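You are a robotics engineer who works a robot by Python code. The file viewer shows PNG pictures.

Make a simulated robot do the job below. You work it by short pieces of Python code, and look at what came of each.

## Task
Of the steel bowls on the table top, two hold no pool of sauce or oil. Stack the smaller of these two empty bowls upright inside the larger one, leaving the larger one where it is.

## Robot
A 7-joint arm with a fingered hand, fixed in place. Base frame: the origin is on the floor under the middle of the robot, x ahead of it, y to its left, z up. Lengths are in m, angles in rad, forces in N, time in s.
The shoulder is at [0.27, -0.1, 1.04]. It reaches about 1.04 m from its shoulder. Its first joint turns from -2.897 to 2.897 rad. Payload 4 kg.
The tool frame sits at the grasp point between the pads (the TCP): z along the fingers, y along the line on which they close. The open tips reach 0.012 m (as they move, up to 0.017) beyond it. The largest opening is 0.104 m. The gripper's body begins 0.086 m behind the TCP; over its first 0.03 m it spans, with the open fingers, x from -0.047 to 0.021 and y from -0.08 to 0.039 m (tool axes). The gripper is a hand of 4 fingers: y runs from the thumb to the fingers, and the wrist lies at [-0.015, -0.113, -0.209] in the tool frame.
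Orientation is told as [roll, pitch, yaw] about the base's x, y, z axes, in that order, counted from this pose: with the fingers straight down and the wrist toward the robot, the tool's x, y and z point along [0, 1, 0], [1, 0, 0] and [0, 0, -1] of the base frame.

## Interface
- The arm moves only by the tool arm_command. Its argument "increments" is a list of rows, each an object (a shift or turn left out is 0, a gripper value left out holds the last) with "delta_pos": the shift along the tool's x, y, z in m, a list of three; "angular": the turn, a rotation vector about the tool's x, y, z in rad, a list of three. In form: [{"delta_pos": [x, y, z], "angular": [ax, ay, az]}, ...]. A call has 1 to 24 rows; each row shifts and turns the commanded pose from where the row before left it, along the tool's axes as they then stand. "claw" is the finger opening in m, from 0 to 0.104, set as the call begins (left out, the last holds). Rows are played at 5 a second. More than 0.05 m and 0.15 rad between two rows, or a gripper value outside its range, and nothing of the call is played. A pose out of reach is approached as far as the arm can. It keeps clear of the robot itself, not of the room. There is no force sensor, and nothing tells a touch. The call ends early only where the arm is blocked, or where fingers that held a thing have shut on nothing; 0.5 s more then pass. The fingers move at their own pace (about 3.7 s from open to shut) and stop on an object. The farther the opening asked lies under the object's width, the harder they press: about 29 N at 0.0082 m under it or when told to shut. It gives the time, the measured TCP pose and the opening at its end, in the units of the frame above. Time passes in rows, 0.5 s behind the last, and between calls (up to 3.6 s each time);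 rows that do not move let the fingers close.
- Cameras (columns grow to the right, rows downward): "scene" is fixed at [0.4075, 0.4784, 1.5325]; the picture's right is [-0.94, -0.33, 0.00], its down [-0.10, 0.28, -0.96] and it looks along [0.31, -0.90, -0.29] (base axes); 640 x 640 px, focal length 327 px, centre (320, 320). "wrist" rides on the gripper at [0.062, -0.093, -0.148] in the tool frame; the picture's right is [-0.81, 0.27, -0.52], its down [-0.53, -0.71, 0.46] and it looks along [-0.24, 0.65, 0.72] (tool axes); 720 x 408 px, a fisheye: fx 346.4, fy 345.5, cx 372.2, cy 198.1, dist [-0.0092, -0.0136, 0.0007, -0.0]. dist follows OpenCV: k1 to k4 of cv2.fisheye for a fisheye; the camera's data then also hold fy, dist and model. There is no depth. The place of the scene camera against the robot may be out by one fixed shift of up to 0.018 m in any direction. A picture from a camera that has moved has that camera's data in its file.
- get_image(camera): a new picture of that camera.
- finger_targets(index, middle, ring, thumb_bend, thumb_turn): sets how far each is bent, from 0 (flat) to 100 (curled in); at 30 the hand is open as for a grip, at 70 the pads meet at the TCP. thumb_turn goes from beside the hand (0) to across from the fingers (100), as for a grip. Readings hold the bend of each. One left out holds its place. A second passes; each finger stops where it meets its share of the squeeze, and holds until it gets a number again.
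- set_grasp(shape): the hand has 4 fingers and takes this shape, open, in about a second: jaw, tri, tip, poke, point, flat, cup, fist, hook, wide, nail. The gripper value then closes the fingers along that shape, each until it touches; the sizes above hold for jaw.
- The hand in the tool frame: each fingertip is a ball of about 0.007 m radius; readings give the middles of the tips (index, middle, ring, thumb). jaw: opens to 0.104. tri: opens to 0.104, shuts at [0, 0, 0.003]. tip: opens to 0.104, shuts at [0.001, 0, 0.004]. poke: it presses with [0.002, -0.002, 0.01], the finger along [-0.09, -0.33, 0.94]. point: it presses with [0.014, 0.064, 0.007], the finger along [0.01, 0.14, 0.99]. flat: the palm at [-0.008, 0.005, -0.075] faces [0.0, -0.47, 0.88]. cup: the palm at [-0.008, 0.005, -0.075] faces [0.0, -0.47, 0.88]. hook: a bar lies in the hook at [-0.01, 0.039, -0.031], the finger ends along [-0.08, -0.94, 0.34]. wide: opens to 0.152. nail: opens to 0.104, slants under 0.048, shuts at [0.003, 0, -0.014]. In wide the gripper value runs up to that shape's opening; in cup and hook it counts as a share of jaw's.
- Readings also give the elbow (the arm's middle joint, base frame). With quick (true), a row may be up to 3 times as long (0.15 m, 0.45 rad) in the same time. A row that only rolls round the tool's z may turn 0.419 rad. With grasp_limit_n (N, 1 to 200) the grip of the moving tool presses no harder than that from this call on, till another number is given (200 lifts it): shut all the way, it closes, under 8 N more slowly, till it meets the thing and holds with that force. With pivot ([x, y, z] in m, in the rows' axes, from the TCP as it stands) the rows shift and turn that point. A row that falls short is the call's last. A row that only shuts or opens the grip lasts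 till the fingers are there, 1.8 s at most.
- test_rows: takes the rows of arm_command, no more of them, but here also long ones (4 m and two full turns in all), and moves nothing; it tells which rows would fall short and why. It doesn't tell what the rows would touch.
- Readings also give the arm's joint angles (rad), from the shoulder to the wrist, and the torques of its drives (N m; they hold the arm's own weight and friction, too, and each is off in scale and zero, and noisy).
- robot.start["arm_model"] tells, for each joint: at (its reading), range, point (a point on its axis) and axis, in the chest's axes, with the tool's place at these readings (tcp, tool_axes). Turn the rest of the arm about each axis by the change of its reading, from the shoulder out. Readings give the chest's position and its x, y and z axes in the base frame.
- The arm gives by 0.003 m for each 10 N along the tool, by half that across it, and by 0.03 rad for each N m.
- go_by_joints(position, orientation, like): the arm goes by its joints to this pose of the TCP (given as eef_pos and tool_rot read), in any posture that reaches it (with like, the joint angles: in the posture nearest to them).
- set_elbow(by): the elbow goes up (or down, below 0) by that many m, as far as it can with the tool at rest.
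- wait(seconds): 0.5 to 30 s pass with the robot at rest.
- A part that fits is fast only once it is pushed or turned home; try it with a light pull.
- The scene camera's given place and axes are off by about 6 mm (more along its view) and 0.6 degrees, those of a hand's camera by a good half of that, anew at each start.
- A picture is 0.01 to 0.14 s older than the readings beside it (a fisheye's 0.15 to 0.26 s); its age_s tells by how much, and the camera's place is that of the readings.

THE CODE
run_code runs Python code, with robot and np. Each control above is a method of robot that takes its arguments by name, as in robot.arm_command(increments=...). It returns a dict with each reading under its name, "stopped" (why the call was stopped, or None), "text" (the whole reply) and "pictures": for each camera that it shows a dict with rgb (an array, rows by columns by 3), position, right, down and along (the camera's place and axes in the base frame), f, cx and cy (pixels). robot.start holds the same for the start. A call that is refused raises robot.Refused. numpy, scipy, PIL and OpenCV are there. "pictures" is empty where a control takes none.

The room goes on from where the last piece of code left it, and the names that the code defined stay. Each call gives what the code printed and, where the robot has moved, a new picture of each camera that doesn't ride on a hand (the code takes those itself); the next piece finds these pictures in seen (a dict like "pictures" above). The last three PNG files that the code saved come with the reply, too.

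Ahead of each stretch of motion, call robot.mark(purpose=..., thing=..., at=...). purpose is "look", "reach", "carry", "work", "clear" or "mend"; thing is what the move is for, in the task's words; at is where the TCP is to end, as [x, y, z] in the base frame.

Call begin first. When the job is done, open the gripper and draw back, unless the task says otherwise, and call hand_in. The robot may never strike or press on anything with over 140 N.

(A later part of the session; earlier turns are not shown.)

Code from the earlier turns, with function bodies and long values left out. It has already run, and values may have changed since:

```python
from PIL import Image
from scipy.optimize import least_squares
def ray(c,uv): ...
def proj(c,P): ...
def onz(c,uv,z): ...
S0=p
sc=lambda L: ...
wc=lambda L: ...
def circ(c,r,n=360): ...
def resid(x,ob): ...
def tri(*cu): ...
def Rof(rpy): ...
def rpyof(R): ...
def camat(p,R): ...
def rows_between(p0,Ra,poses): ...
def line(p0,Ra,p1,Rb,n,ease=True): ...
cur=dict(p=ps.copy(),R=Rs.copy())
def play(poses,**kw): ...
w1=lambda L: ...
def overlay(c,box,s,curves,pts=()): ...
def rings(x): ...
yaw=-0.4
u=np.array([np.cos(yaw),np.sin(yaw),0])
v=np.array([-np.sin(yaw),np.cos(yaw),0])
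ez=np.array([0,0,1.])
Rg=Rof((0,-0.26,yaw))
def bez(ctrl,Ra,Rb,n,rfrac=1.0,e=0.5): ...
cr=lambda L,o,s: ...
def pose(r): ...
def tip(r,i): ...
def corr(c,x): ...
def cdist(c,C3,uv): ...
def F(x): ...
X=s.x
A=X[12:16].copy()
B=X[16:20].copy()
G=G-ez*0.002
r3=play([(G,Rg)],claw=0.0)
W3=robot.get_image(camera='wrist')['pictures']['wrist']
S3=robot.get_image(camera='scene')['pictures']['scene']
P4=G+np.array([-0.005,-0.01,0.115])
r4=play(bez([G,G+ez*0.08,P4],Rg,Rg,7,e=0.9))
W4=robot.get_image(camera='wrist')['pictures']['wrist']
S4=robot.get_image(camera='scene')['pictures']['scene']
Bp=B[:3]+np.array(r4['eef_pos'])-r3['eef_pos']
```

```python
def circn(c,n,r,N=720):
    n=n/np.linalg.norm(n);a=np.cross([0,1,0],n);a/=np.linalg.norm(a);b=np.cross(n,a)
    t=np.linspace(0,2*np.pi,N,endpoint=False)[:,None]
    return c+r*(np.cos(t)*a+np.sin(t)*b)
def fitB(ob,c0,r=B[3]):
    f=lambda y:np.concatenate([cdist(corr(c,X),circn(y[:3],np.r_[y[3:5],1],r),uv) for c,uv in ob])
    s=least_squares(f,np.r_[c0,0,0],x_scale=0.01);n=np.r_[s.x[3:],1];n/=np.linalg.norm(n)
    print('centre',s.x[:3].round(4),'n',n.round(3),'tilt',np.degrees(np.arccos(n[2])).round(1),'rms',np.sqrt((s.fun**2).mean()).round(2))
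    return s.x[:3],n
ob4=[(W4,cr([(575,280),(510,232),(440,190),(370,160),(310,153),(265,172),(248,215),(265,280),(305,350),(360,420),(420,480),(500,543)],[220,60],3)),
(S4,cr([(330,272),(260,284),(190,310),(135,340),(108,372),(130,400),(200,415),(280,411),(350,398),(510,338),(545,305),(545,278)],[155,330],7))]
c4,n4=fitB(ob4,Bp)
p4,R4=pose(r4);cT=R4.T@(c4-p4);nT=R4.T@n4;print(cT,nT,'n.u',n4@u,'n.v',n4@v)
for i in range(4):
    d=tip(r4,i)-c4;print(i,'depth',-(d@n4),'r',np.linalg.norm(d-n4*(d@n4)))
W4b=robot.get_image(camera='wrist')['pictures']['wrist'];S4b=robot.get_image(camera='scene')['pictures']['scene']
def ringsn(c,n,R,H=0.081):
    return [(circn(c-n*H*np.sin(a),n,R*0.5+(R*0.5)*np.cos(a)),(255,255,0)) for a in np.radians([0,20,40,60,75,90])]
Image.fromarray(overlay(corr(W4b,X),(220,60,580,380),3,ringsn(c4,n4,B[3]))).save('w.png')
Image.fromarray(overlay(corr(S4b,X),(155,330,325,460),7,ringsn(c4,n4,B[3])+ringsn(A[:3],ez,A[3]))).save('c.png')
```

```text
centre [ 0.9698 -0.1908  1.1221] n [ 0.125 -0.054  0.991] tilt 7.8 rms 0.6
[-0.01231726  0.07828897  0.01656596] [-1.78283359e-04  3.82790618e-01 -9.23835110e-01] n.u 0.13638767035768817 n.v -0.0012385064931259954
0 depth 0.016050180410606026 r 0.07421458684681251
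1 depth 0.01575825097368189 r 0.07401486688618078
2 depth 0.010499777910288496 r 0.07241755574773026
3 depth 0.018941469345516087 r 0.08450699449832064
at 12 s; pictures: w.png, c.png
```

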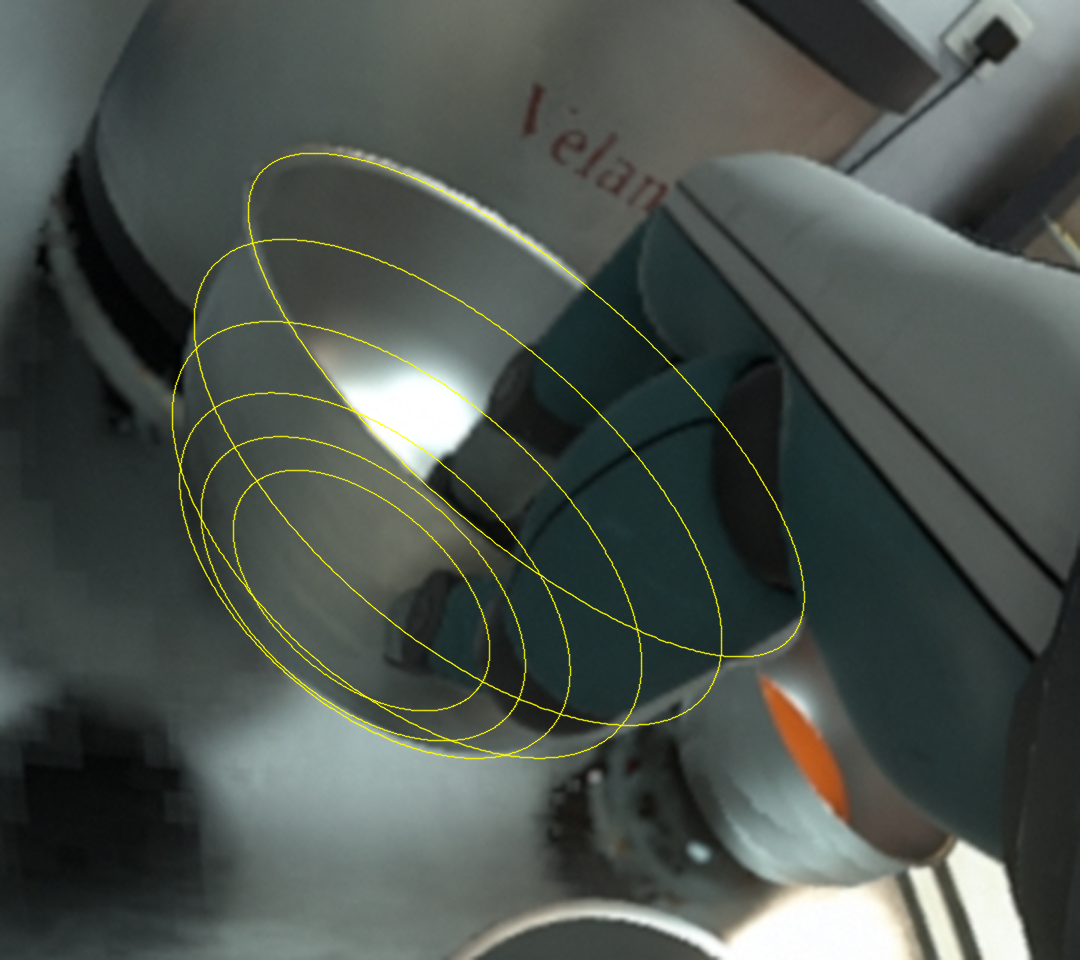

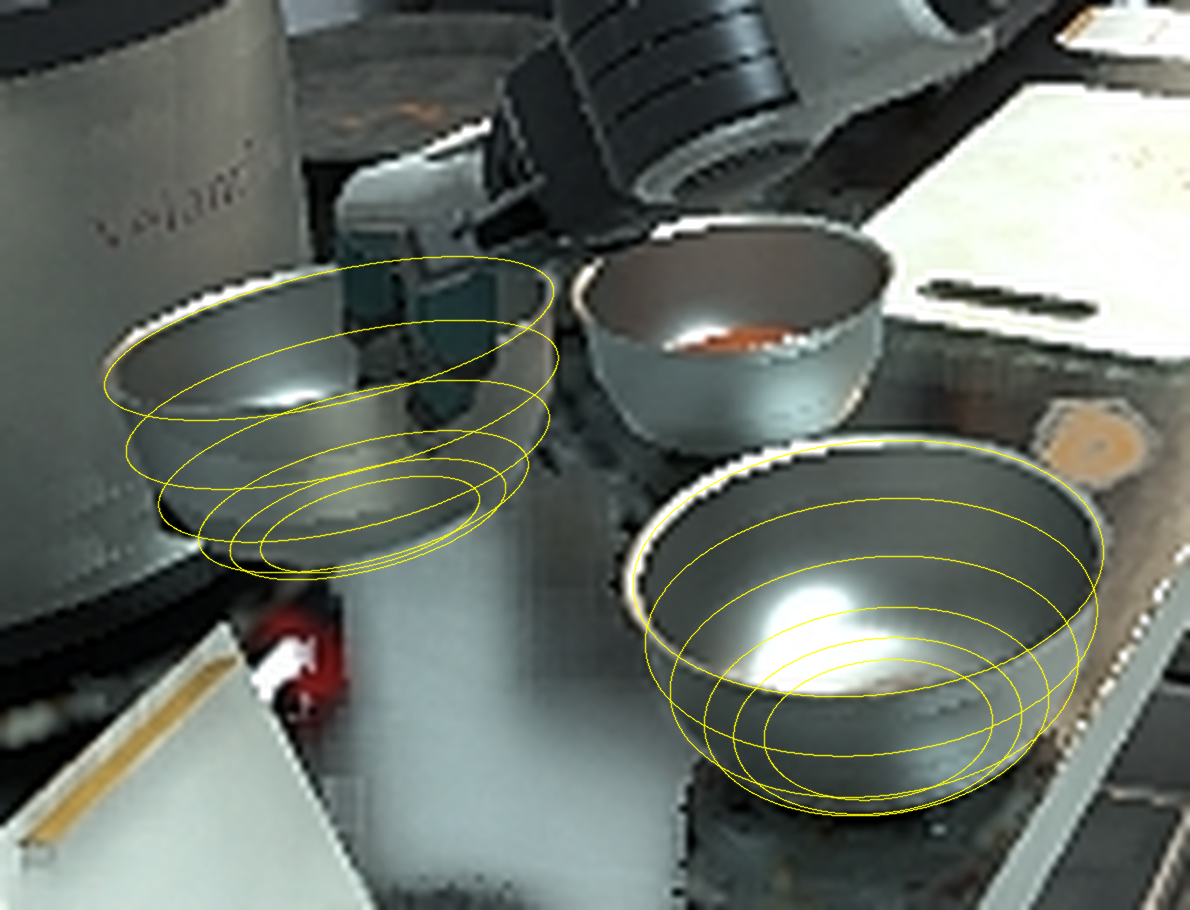

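```python
yw=0.25;Rp=Rof((0,-0.26,yw));up=np.array([np.cos(yw),np.sin(yw),0])
Cn=cur['p']+cur['R']@cT
C5=np.r_[A[:2],1.08]+up*0.006
cp=bez([Cn,Cn+(C5-Cn)*[0.5,0.5,0]+ez*0.01,np.r_[C5[:2],1.15],C5],cur['R'],Rp,12,rfrac=0.9,e=0.8)
poses=[(c-R@cT,R) for c,R in cp]
print(np.array([c for c,R in cp]).round(3))
t=robot.test_rows(increments=rows_between(cur['p'],cur['R'],poses+[(poses[-1][0]-ez*0.06,Rp)]))['text'];print(t)
if t.startswith('every'):
    robot.mark(purpose='carry',thing='smaller empty steel bowl',at=poses[-1][0].tolist())
    r5=play(poses)
    W5=robot.get_image(camera='wrist')['pictures']['wrist'];S5=robot.get_image(camera='scene')['pictures']['scene']
    def show(r,W,S):
        p,R=pose(r);cv=[(circn(p+R@cT,R@nT,B[3]),(255,255,0)),(circ(A[:3],A[3]),(0,255,0))];pt=[(tip(r,i),(255,0,0)) for i in range(4)]
        Image.fromarray(overlay(corr(W,X),(200,60,560,408),3,cv,pt)).save('w.png')
        Image.fromarray(overlay(corr(S,X),(225,350,345,460),9,cv,pt)).save('c.png')
        print('B centre',p+R@cT,'cmd',cur['p'])
    show(r5,W5,S5)
```

```text
[[ 0.962 -0.193  1.121]
 [ 0.949 -0.198  1.123]
 [ 0.932 -0.204  1.125]
 [ 0.911 -0.212  1.127]
 [ 0.888 -0.221  1.13 ]
 [ 0.863 -0.231  1.131]
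 [ 0.839 -0.24   1.13 ]
 [ 0.816 -0.249  1.126]
 [ 0.798 -0.256  1.115]
 [ 0.787 -0.26   1.101]
 [ 0.784 -0.261  1.087]
 [ 0.784 -0.262  1.08 ]]
every row is in reach
fingertips at the last pose, as now bent (base frame): [[0.709, -0.263, 1.013], [0.71, -0.279, 1.013], [0.718, -0.295, 1.018], [0.698, -0.271, 1.012]]
clock: 15.0
eef_pos: [0.7049, -0.2721, 1.0762]
tool_rot: [-0.003, -0.258, 0.248]
grip_width: 0.0
shape: jaw
bend: [70.0, 71.0, 70.0, 69.0, 100.0]
fingertips: [[0.006, 0.0053, 0.0045], [-0.0105, 0.0039, 0.0028], [-0.0272, 0.0081, 0.0005], [0.0007, -0.0061, 0.0021]]
joint angles: [1.991, 0.77, 1.806, 2.264, -0.773, 0.325, -0.038]
joint torques: [0.78, -12.98, 7.77, -7.22, 0.1, -1.18, 0.02]
elbow: [0.1844, -0.3796, 1.3492]
joints allow a turn about the tool's z of: [0.698, -3.316]
chest position: [0.2713, -0.003, 1.039]
chest axes: [[1.0, -0.0001, -0.0014], [0.0001, 1.0, 0.0018], [0.0014, -0.0018, 1.0]]
B centre [ 0.78540576 -0.26447213  1.08019336] cmd [ 0.70341365 -0.26935142  1.0758826 ]
at 15 s; pictures: scene, w.png, c.png
```

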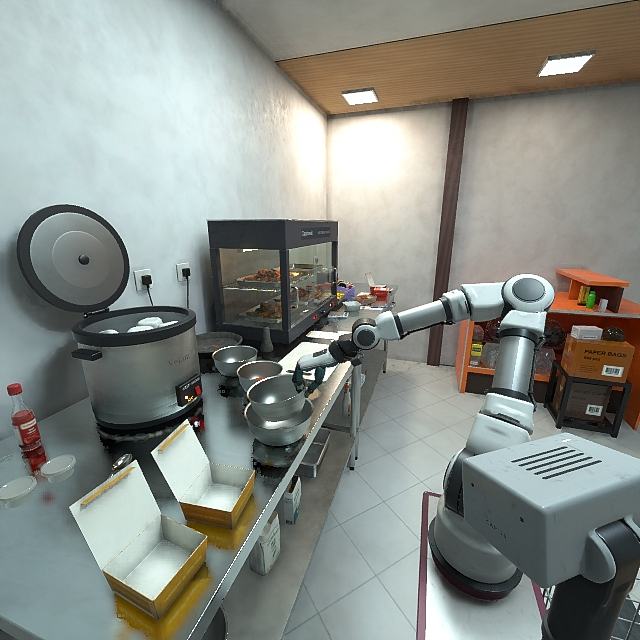

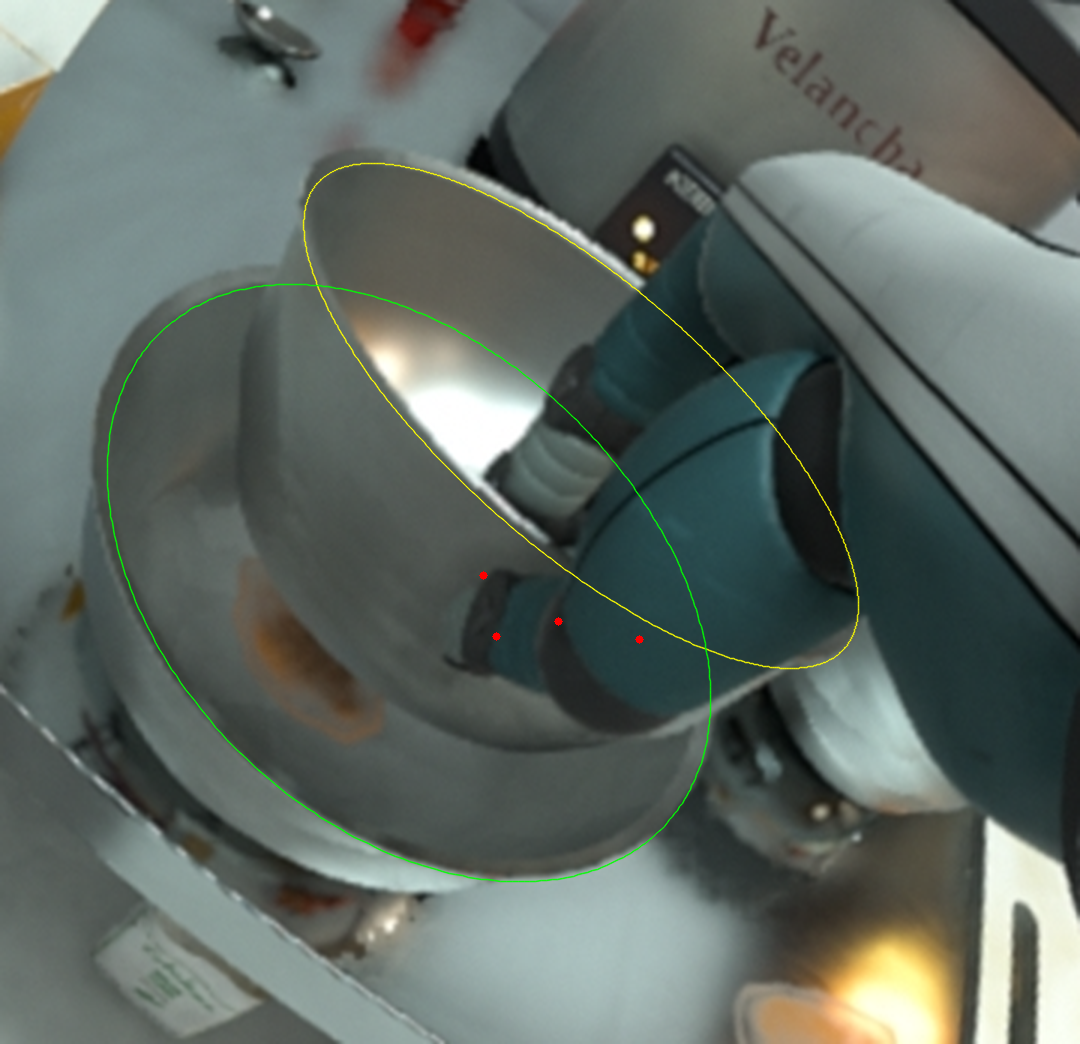

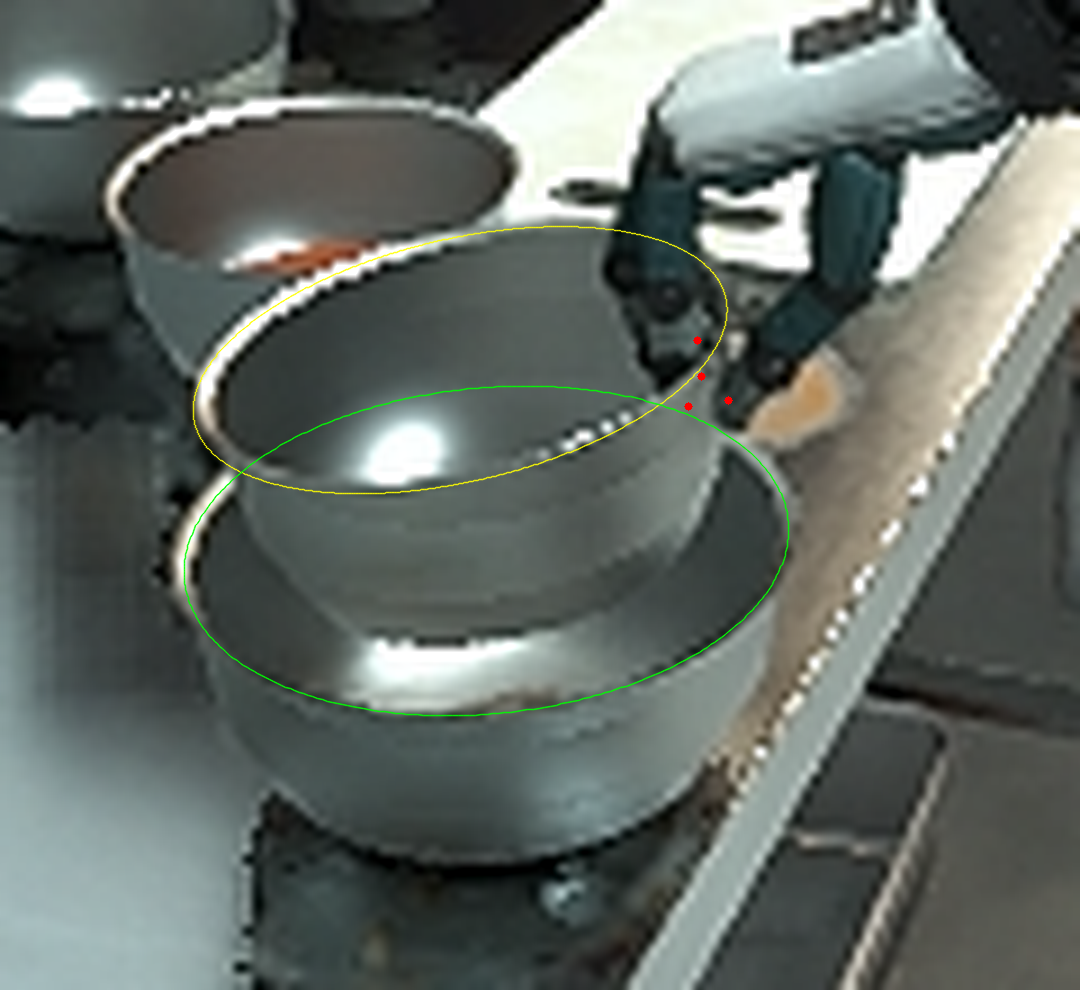

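```python
ob5=[(W5,ob4[0][1]),(S5,cr([(590,224),(520,227),(440,240),(350,267),(270,312),(220,365),(204,415),(235,462),(320,487),(420,484),(520,462),(580,440),(630,417)],[225,350],9))]
c5,n5=fitB(ob5,C5)
obA=[(W5,cr([(265,273),(200,290),(140,335),(105,410),(102,500),(135,610),(200,720),(290,805),(400,858),(520,877),(620,857),(685,795),(703,735)],[200,60],3)),
(S5,cr([(225,485),(190,530),(180,575),(215,645),(300,695),(440,714),(580,700),(700,652),(775,585),(788,515),(755,452)],[225,350],9))]
a5,na=fitB(obA,A[:3],0.0955)
print('offset',c5-a5,(c5-a5)@up)
print('thumb',tip(r5,3)-a5)
```

```text
centre [ 0.7842 -0.2639  1.0835] n [0.135 0.032 0.99 ] tilt 8.0 rms 0.6
centre [ 0.7774 -0.2608  1.018 ] n [-0.009 -0.011  1.   ] tilt 0.8 rms 0.54
offset [ 0.00682704 -0.0030991   0.06542016] 0.005848075025618168
thumb [-0.07786757 -0.01191214  0.05458116]
at 15 s; pictures: none, as the robot has not moved
```

```python
P6=cur['p']+np.array([-0.0005,0.0035,-0.057])
robot.mark(purpose='carry',thing='smaller empty steel bowl',at=P6.tolist())
r6=play([(cur['p']+(P6-cur['p'])*s,Rp) for s in (0.25,0.55,0.78,0.93,1.0)])
W6=robot.get_image(camera='wrist')['pictures']['wrist'];S6=robot.get_image(camera='scene')['pictures']['scene']
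show(r6,W6,S6)
```

```text
clock: 16.2
eef_pos: [0.7029, -0.2666, 1.0206]
tool_rot: [-0.003, -0.259, 0.248]
grip_width: 0.0
shape: jaw
bend: [70.0, 71.0, 70.0, 69.0, 100.0]
fingertips: [[0.0059, 0.0052, 0.0042], [-0.0105, 0.0039, 0.0028], [-0.0268, 0.0081, -0.0011], [0.0007, -0.0061, 0.0021]]
joint angles: [1.927, 0.703, 1.623, 2.349, -0.829, 0.129, -0.03]
joint torques: [0.68, -11.98, 5.99, -5.39, 0.02, -0.62, -0.05]
elbow: [0.2111, -0.3707, 1.366]
joints allow a turn about the tool's z of: [4.712, -3.491]
chest position: [0.2712, -0.0028, 1.0391]
chest axes: [[1.0, 0.0, -0.0012], [0.0, 1.0, 0.0017], [0.0012, -0.0017, 1.0]]
B centre [ 0.78340185 -0.25897312  1.02467327] cmd [ 0.70291365 -0.26585142  1.0188826 ]
at 16 s; pictures: scene, w.png, c.png
```

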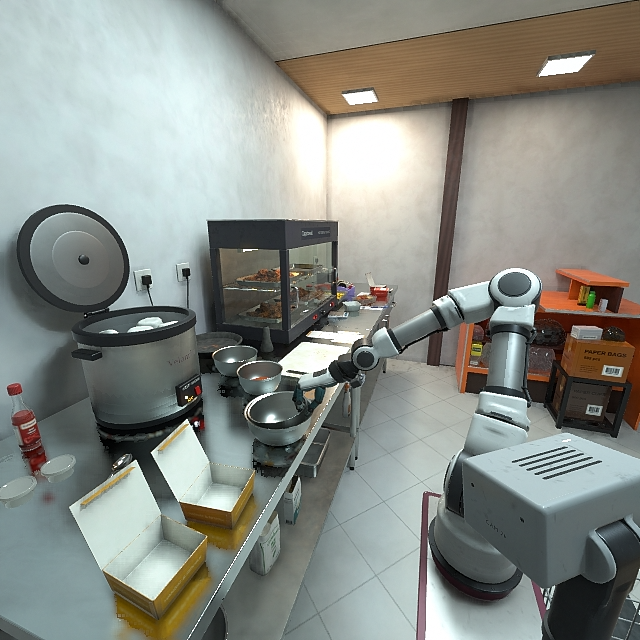

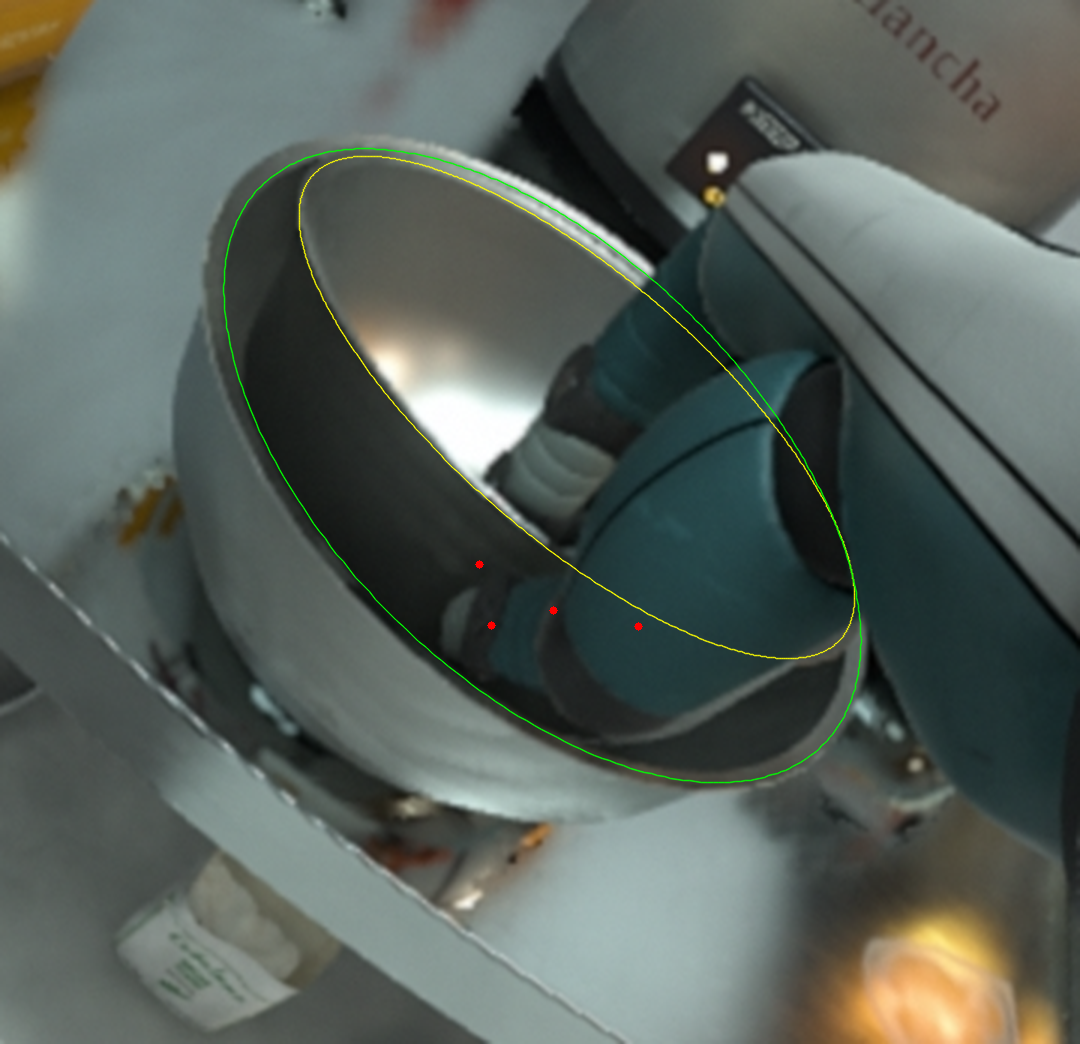

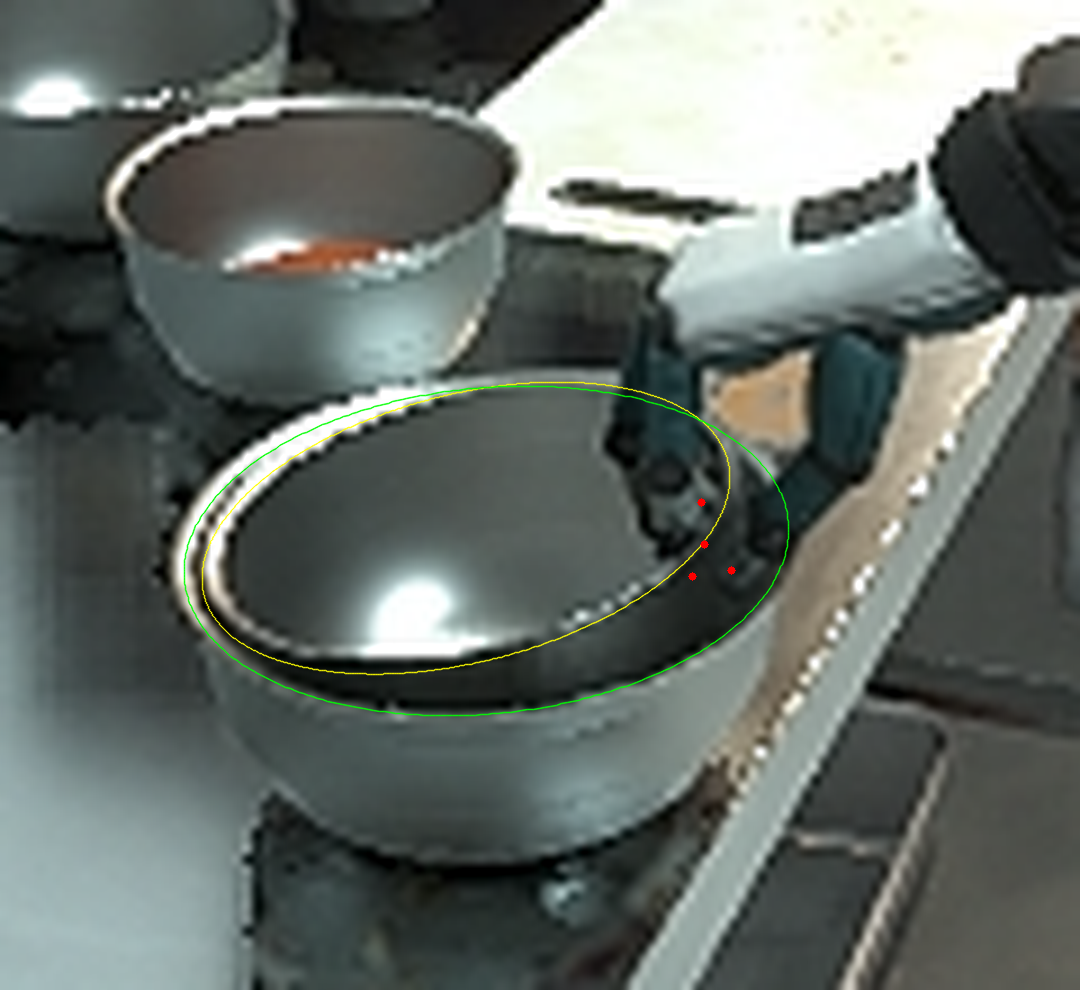

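```python
P7=P6-ez*0.004
robot.mark(purpose='carry',thing='smaller empty steel bowl',at=P7.tolist())
r=play([(P7,Rp)])
P8=P7+Rp[:,1]*0.003+ez*0.001
robot.mark(purpose='clear',thing='smaller empty steel bowl',at=P8.tolist())
r8=play([(P7+(P8-P7)*s,Rp) for s in (0,0.33,0.67,1,1)],claw=0.013)
W8=robot.get_image(camera='wrist')['pictures']['wrist'];S8=robot.get_image(camera='scene')['pictures']['scene']
show(r8,W8,S8)
```

```text
clock: 16.8
eef_pos: [0.7033, -0.2663, 1.0153]
tool_rot: [-0.001, -0.259, 0.248]
grip_width: 0.0
shape: jaw
bend: [70.0, 71.0, 70.0, 69.0, 100.0]
fingertips: [[0.0059, 0.0052, 0.0042], [-0.0105, 0.0039, 0.0028], [-0.0268, 0.0081, -0.0011], [0.0007, -0.0061, 0.0021]]
joint angles: [1.916, 0.698, 1.604, 2.351, -0.833, 0.113, -0.03]
joint torques: [0.4, -12.5, 5.27, -4.69, -0.09, -0.52, -0.09]
elbow: [0.2194, -0.3697, 1.3641]
joints allow a turn about the tool's z of: [4.712, -3.491]
chest position: [0.2712, -0.0028, 1.0391]
chest axes: [[1.0, 0.0, -0.0012], [0.0, 1.0, 0.0017], [0.0012, -0.0017, 1.0]]
clock: 18.8
eef_pos: [0.7079, -0.2661, 1.0161]
tool_rot: [-0.003, -0.259, 0.248]
grip_width: 0.0138
shape: jaw
bend: [65.0, 65.0, 65.0, 64.0, 100.0]
fingertips: [[0.0058, 0.0142, 0.0037], [-0.0107, 0.0132, 0.004], [-0.0267, 0.0145, 0.0002], [-0.0005, -0.0169, 0.0027]]
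joint angles: [1.904, 0.695, 1.597, 2.346, -0.831, 0.11, -0.028]
joint torques: [0.53, -12.77, 5.63, -5.37, -0.04, -0.64, -0.04]
elbow: [0.22, -0.3707, 1.3672]
joints allow a turn about the tool's z of: [4.712, -3.491]
chest position: [0.2713, -0.0028, 1.0391]
chest axes: [[1.0, 0.0, -0.0013], [0.0, 1.0, 0.0017], [0.0013, -0.0017, 1.0]]
B centre [ 0.78840185 -0.25847312  1.02017327] cmd [ 0.70572269 -0.26513415  1.01665384]
at 19 s; pictures: scene, w.png, c.png
```

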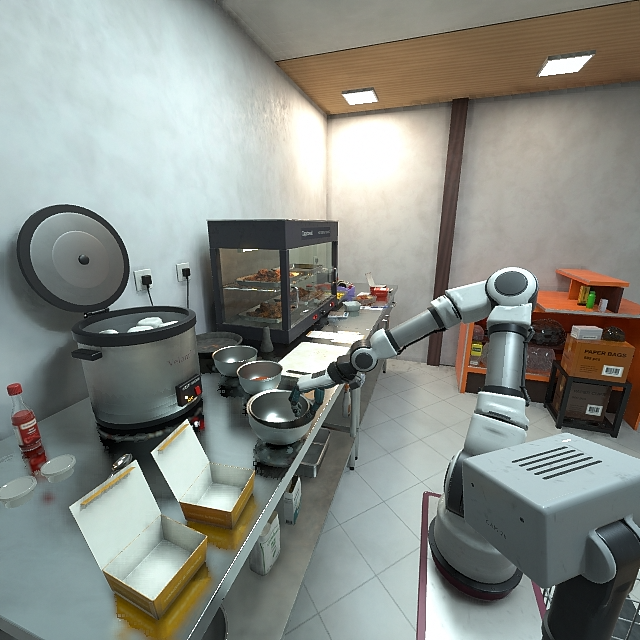

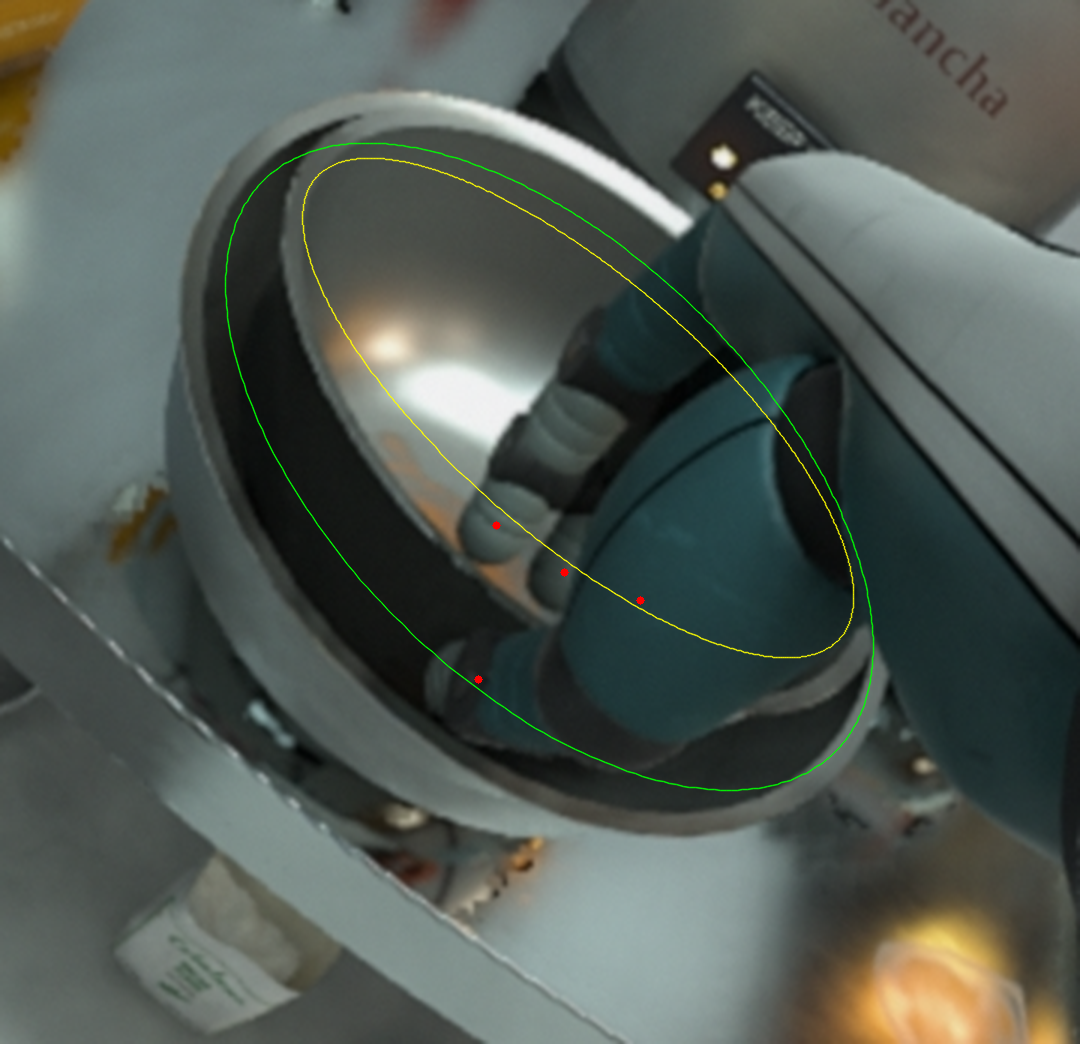

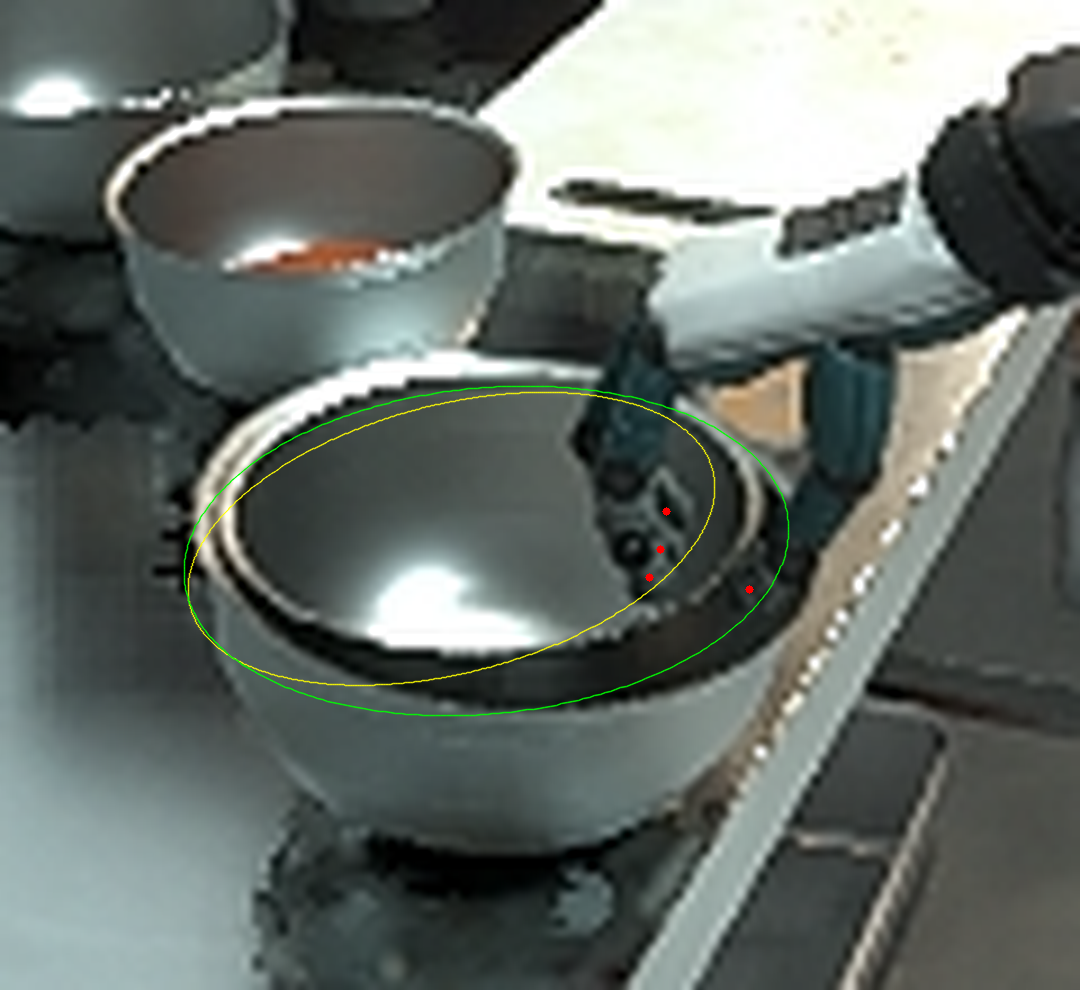

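```python
P9=P8+ez*0.04+up*0.003;P10=P8+ez*0.19-up*0.04+np.array([0,-0.02,0])
robot.mark(purpose='clear',thing='stacked steel bowls',at=P10.tolist())
a=[(P8+ez*h+up*f,Rp) for h,f in ((0.002,0.001),(0.005,0.002),(0.008,0.003),(0.012,0.003),(0.022,0.003),(0.04,0.003))]
Re=Rof((0,-0.05,0.15))
b=bez([P9,P9+ez*0.09,P10],Rp,Re,6,e=0.4)
t=robot.test_rows(increments=rows_between(cur['p'],cur['R'],a+b))['text'];print(t)
r9=play(a)
W9=robot.get_image(camera='wrist')['pictures']['wrist'];S9=robot.get_image(camera='scene')['pictures']['scene']
show(r9,W9,S9)
```

```text
every row is in reach
fingertips at the last pose, as now bent (base frame): [[0.68, -0.288, 1.203], [0.682, -0.305, 1.203], [0.685, -0.321, 1.207], [0.651, -0.299, 1.202]]
clock: 20.5
eef_pos: [0.7086, -0.264, 1.0573]
tool_rot: [-0.004, -0.262, 0.246]
grip_width: 0.0119
shape: jaw
bend: [65.0, 65.0, 65.0, 65.0, 100.0]
fingertips: [[0.0058, 0.0142, 0.0037], [-0.0107, 0.0132, 0.004], [-0.0267, 0.0145, 0.0002], [0.0, -0.0149, 0.0026]]
joint angles: [1.963, 0.728, 1.738, 2.299, -0.785, 0.237, -0.03]
joint torques: [0.34, -11.68, 6.31, -6.25, 0.02, -0.99, -0.09]
elbow: [0.2003, -0.3683, 1.3612]
joints allow a turn about the tool's z of: [0.698, -3.491]
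chest position: [0.2713, -0.0029, 1.039]
chest axes: [[1.0, 0.0, -0.0014], [0.0, 1.0, 0.0017], [0.0014, -0.0017, 1.0]]
B centre [ 0.78910566 -0.25655401  1.06162494] cmd [ 0.70862943 -0.26439194  1.05665384]
at 20 s; pictures: scene, w.png, c.png
```

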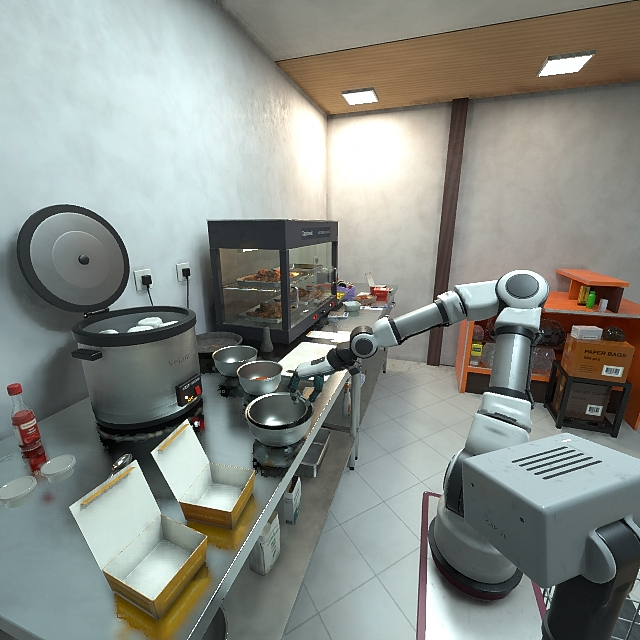

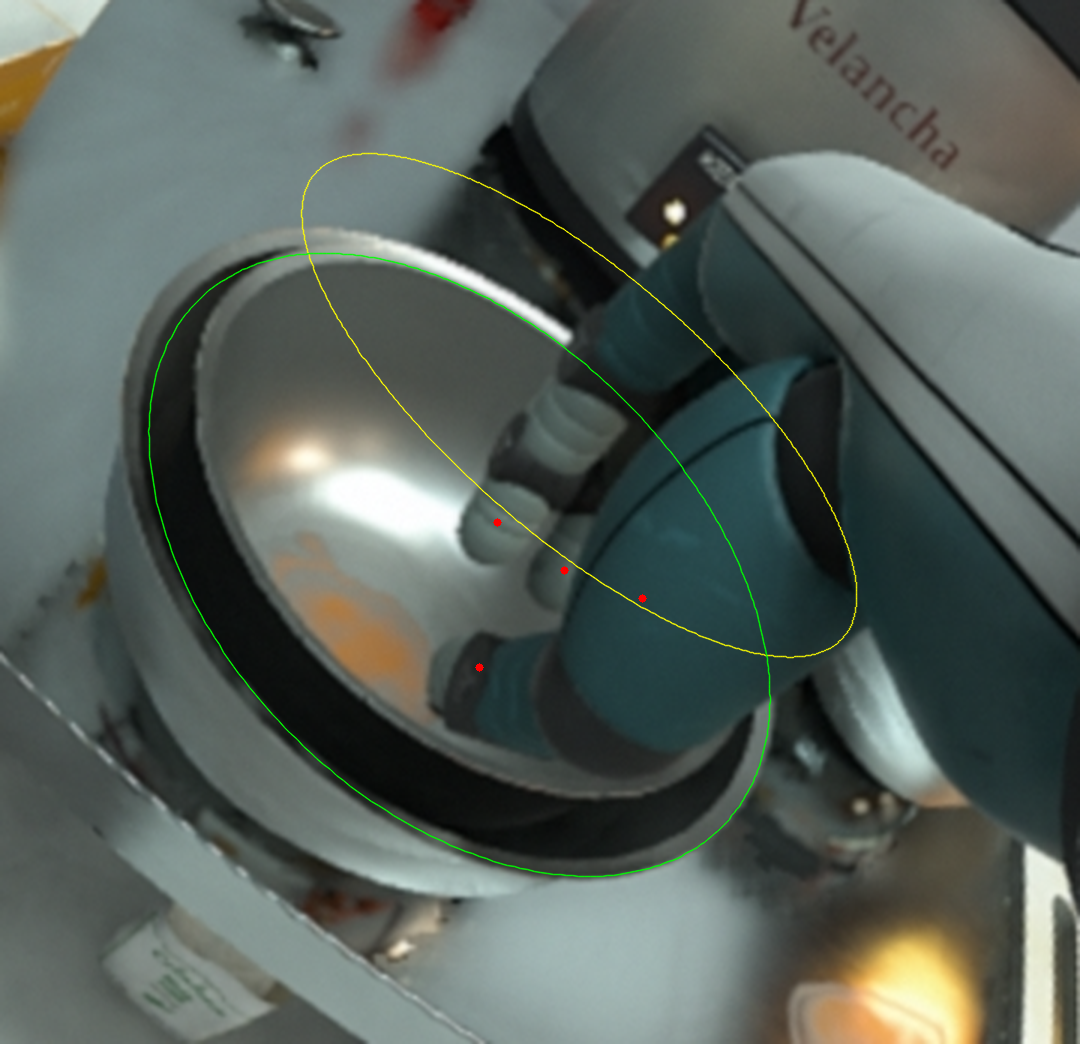

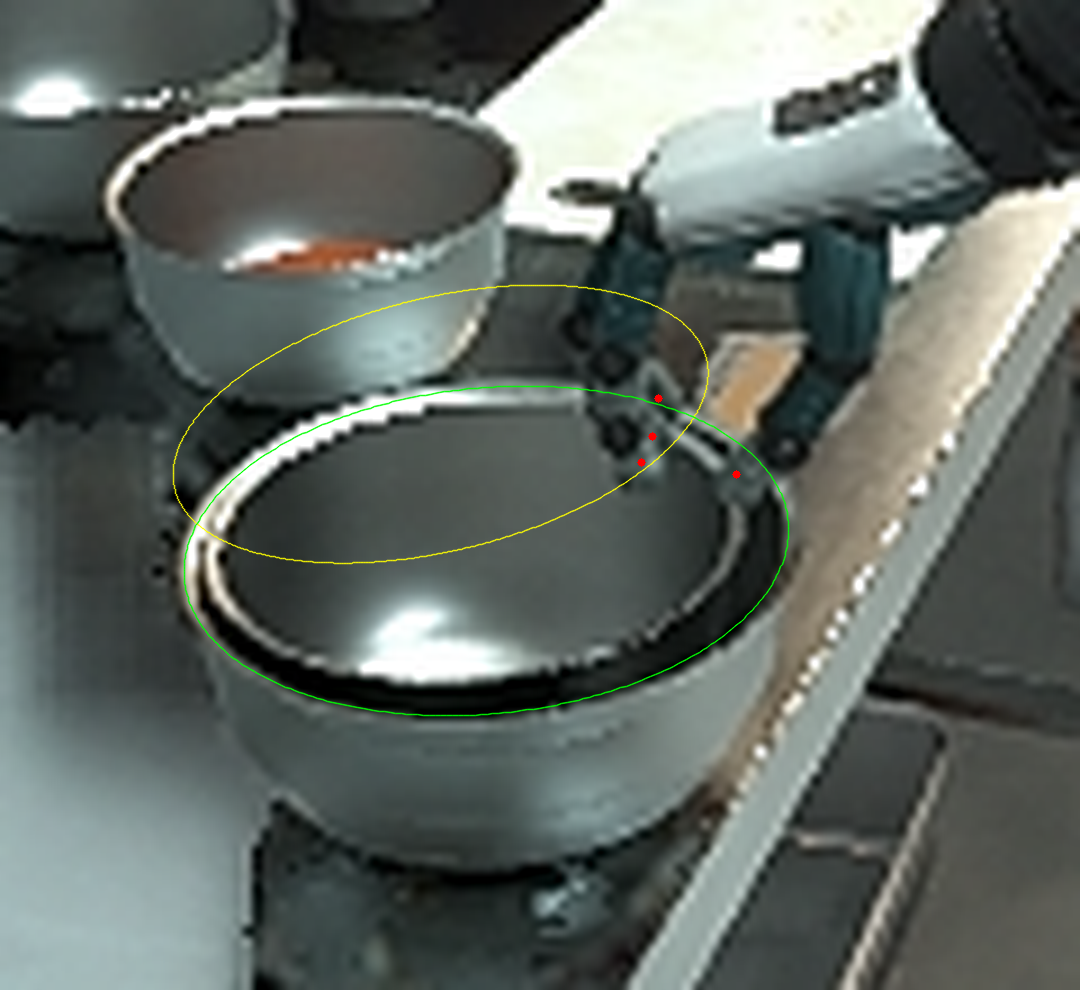

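```python
b=bez([P9,P9+ez*0.09,P10],Rp,Re,9,e=0.4)
r10=play(b,claw=0.09)
W10=robot.get_image(camera='wrist')['pictures']['wrist'];S10=robot.get_image(camera='scene')['pictures']['scene']
Image.fromarray(overlay(corr(W10,X),(0,0,720,408),2,[(circ(A[:3],A[3]),(0,255,0))])).save('w.png')
Image.fromarray(np.hstack([overlay(corr(S,X),(130,320,350,540),3,[(circ(A[:3],A[3]),(0,255,0))]) for S in (S0,S10)])).save('c.png')
```

```text
clock: 22.6
eef_pos: [0.6664, -0.2945, 1.2063]
tool_rot: [0.002, -0.051, 0.152]
grip_width: 0.0903
shape: jaw
bend: [36.0, 36.0, 36.0, 34.0, 98.0]
fingertips: [[0.0055, 0.0522, 0.0039], [-0.011, 0.0524, 0.0046], [-0.0273, 0.0526, 0.0002], [0.0004, -0.0526, 0.0033]]
joint angles: [2.084, 0.719, 2.084, 1.951, -0.581, 0.895, -0.045]
joint torques: [0.75, -11.52, 6.37, -7.85, 0.05, -0.7, -0.1]
elbow: [0.1678, -0.3497, 1.3726]
joints allow a turn about the tool's z of: [3.316, -2.094]
chest position: [0.2713, -0.0028, 1.0391]
chest axes: [[1.0, 0.0, -0.0013], [0.0, 1.0, 0.0017], [0.0013, -0.0017, 1.0]]
at 23 s; pictures: scene, w.png, c.png
```

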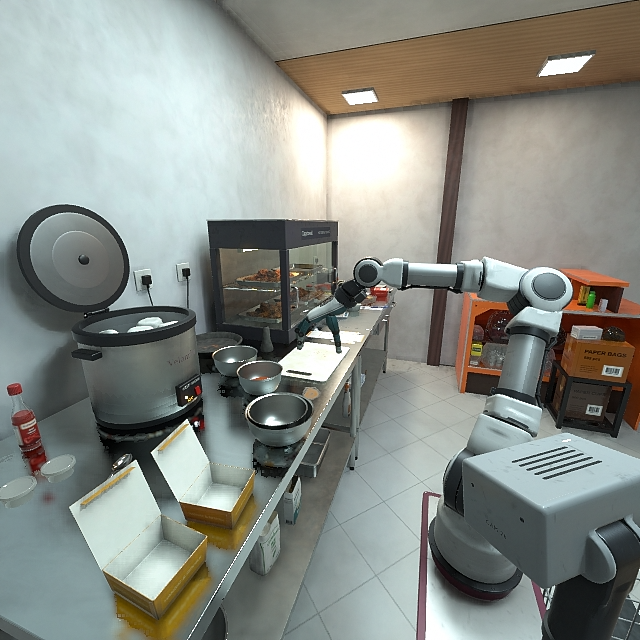

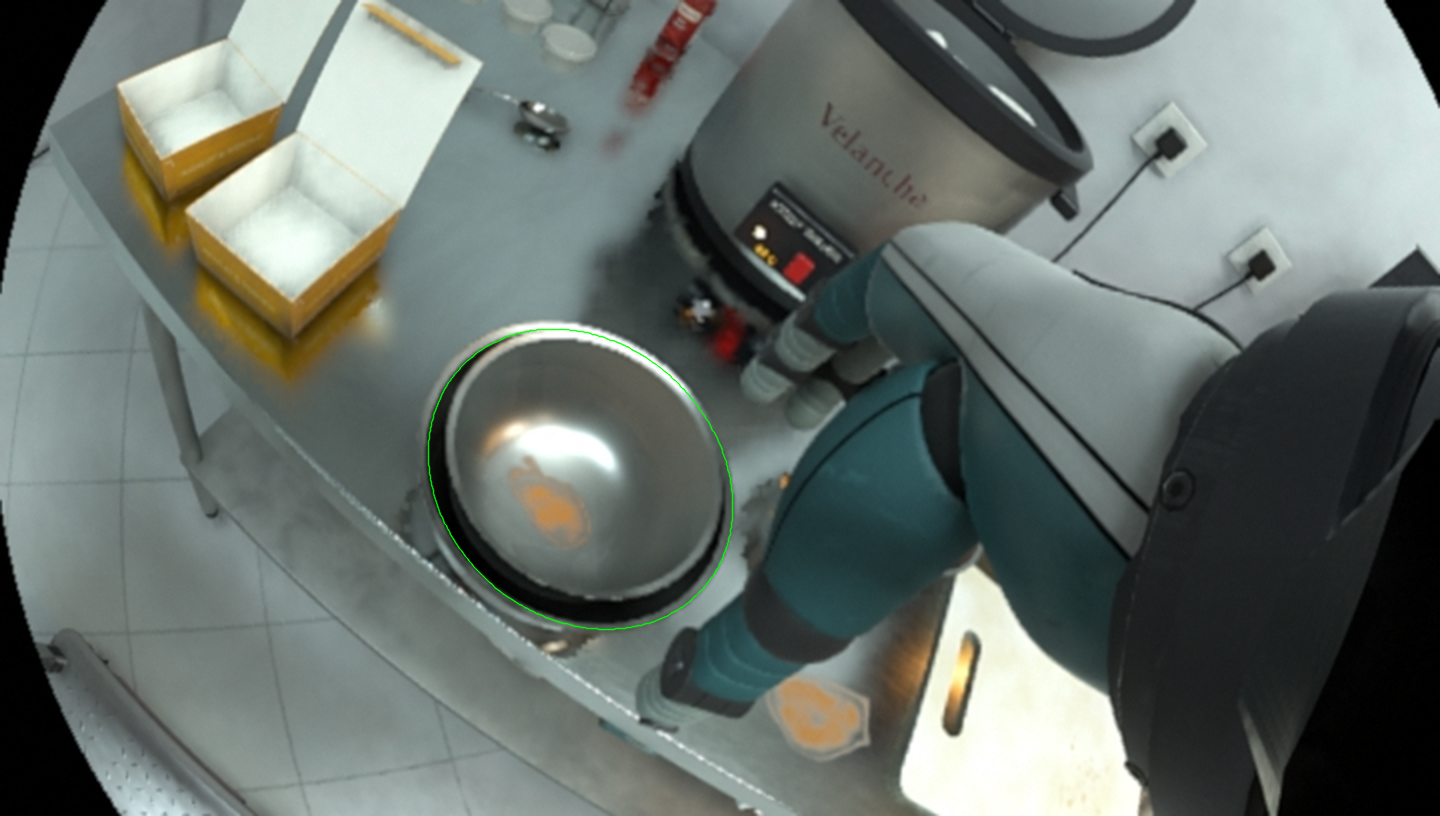

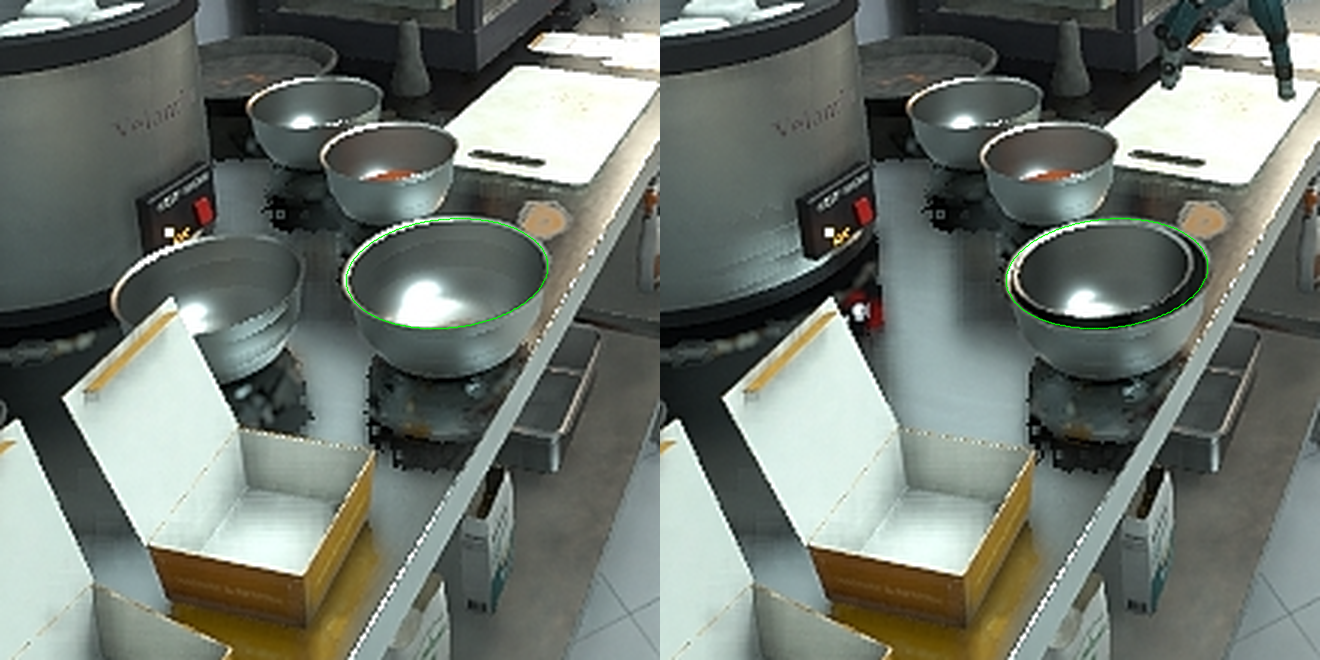

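Request:
hand_in()

```text
Handed in.
```

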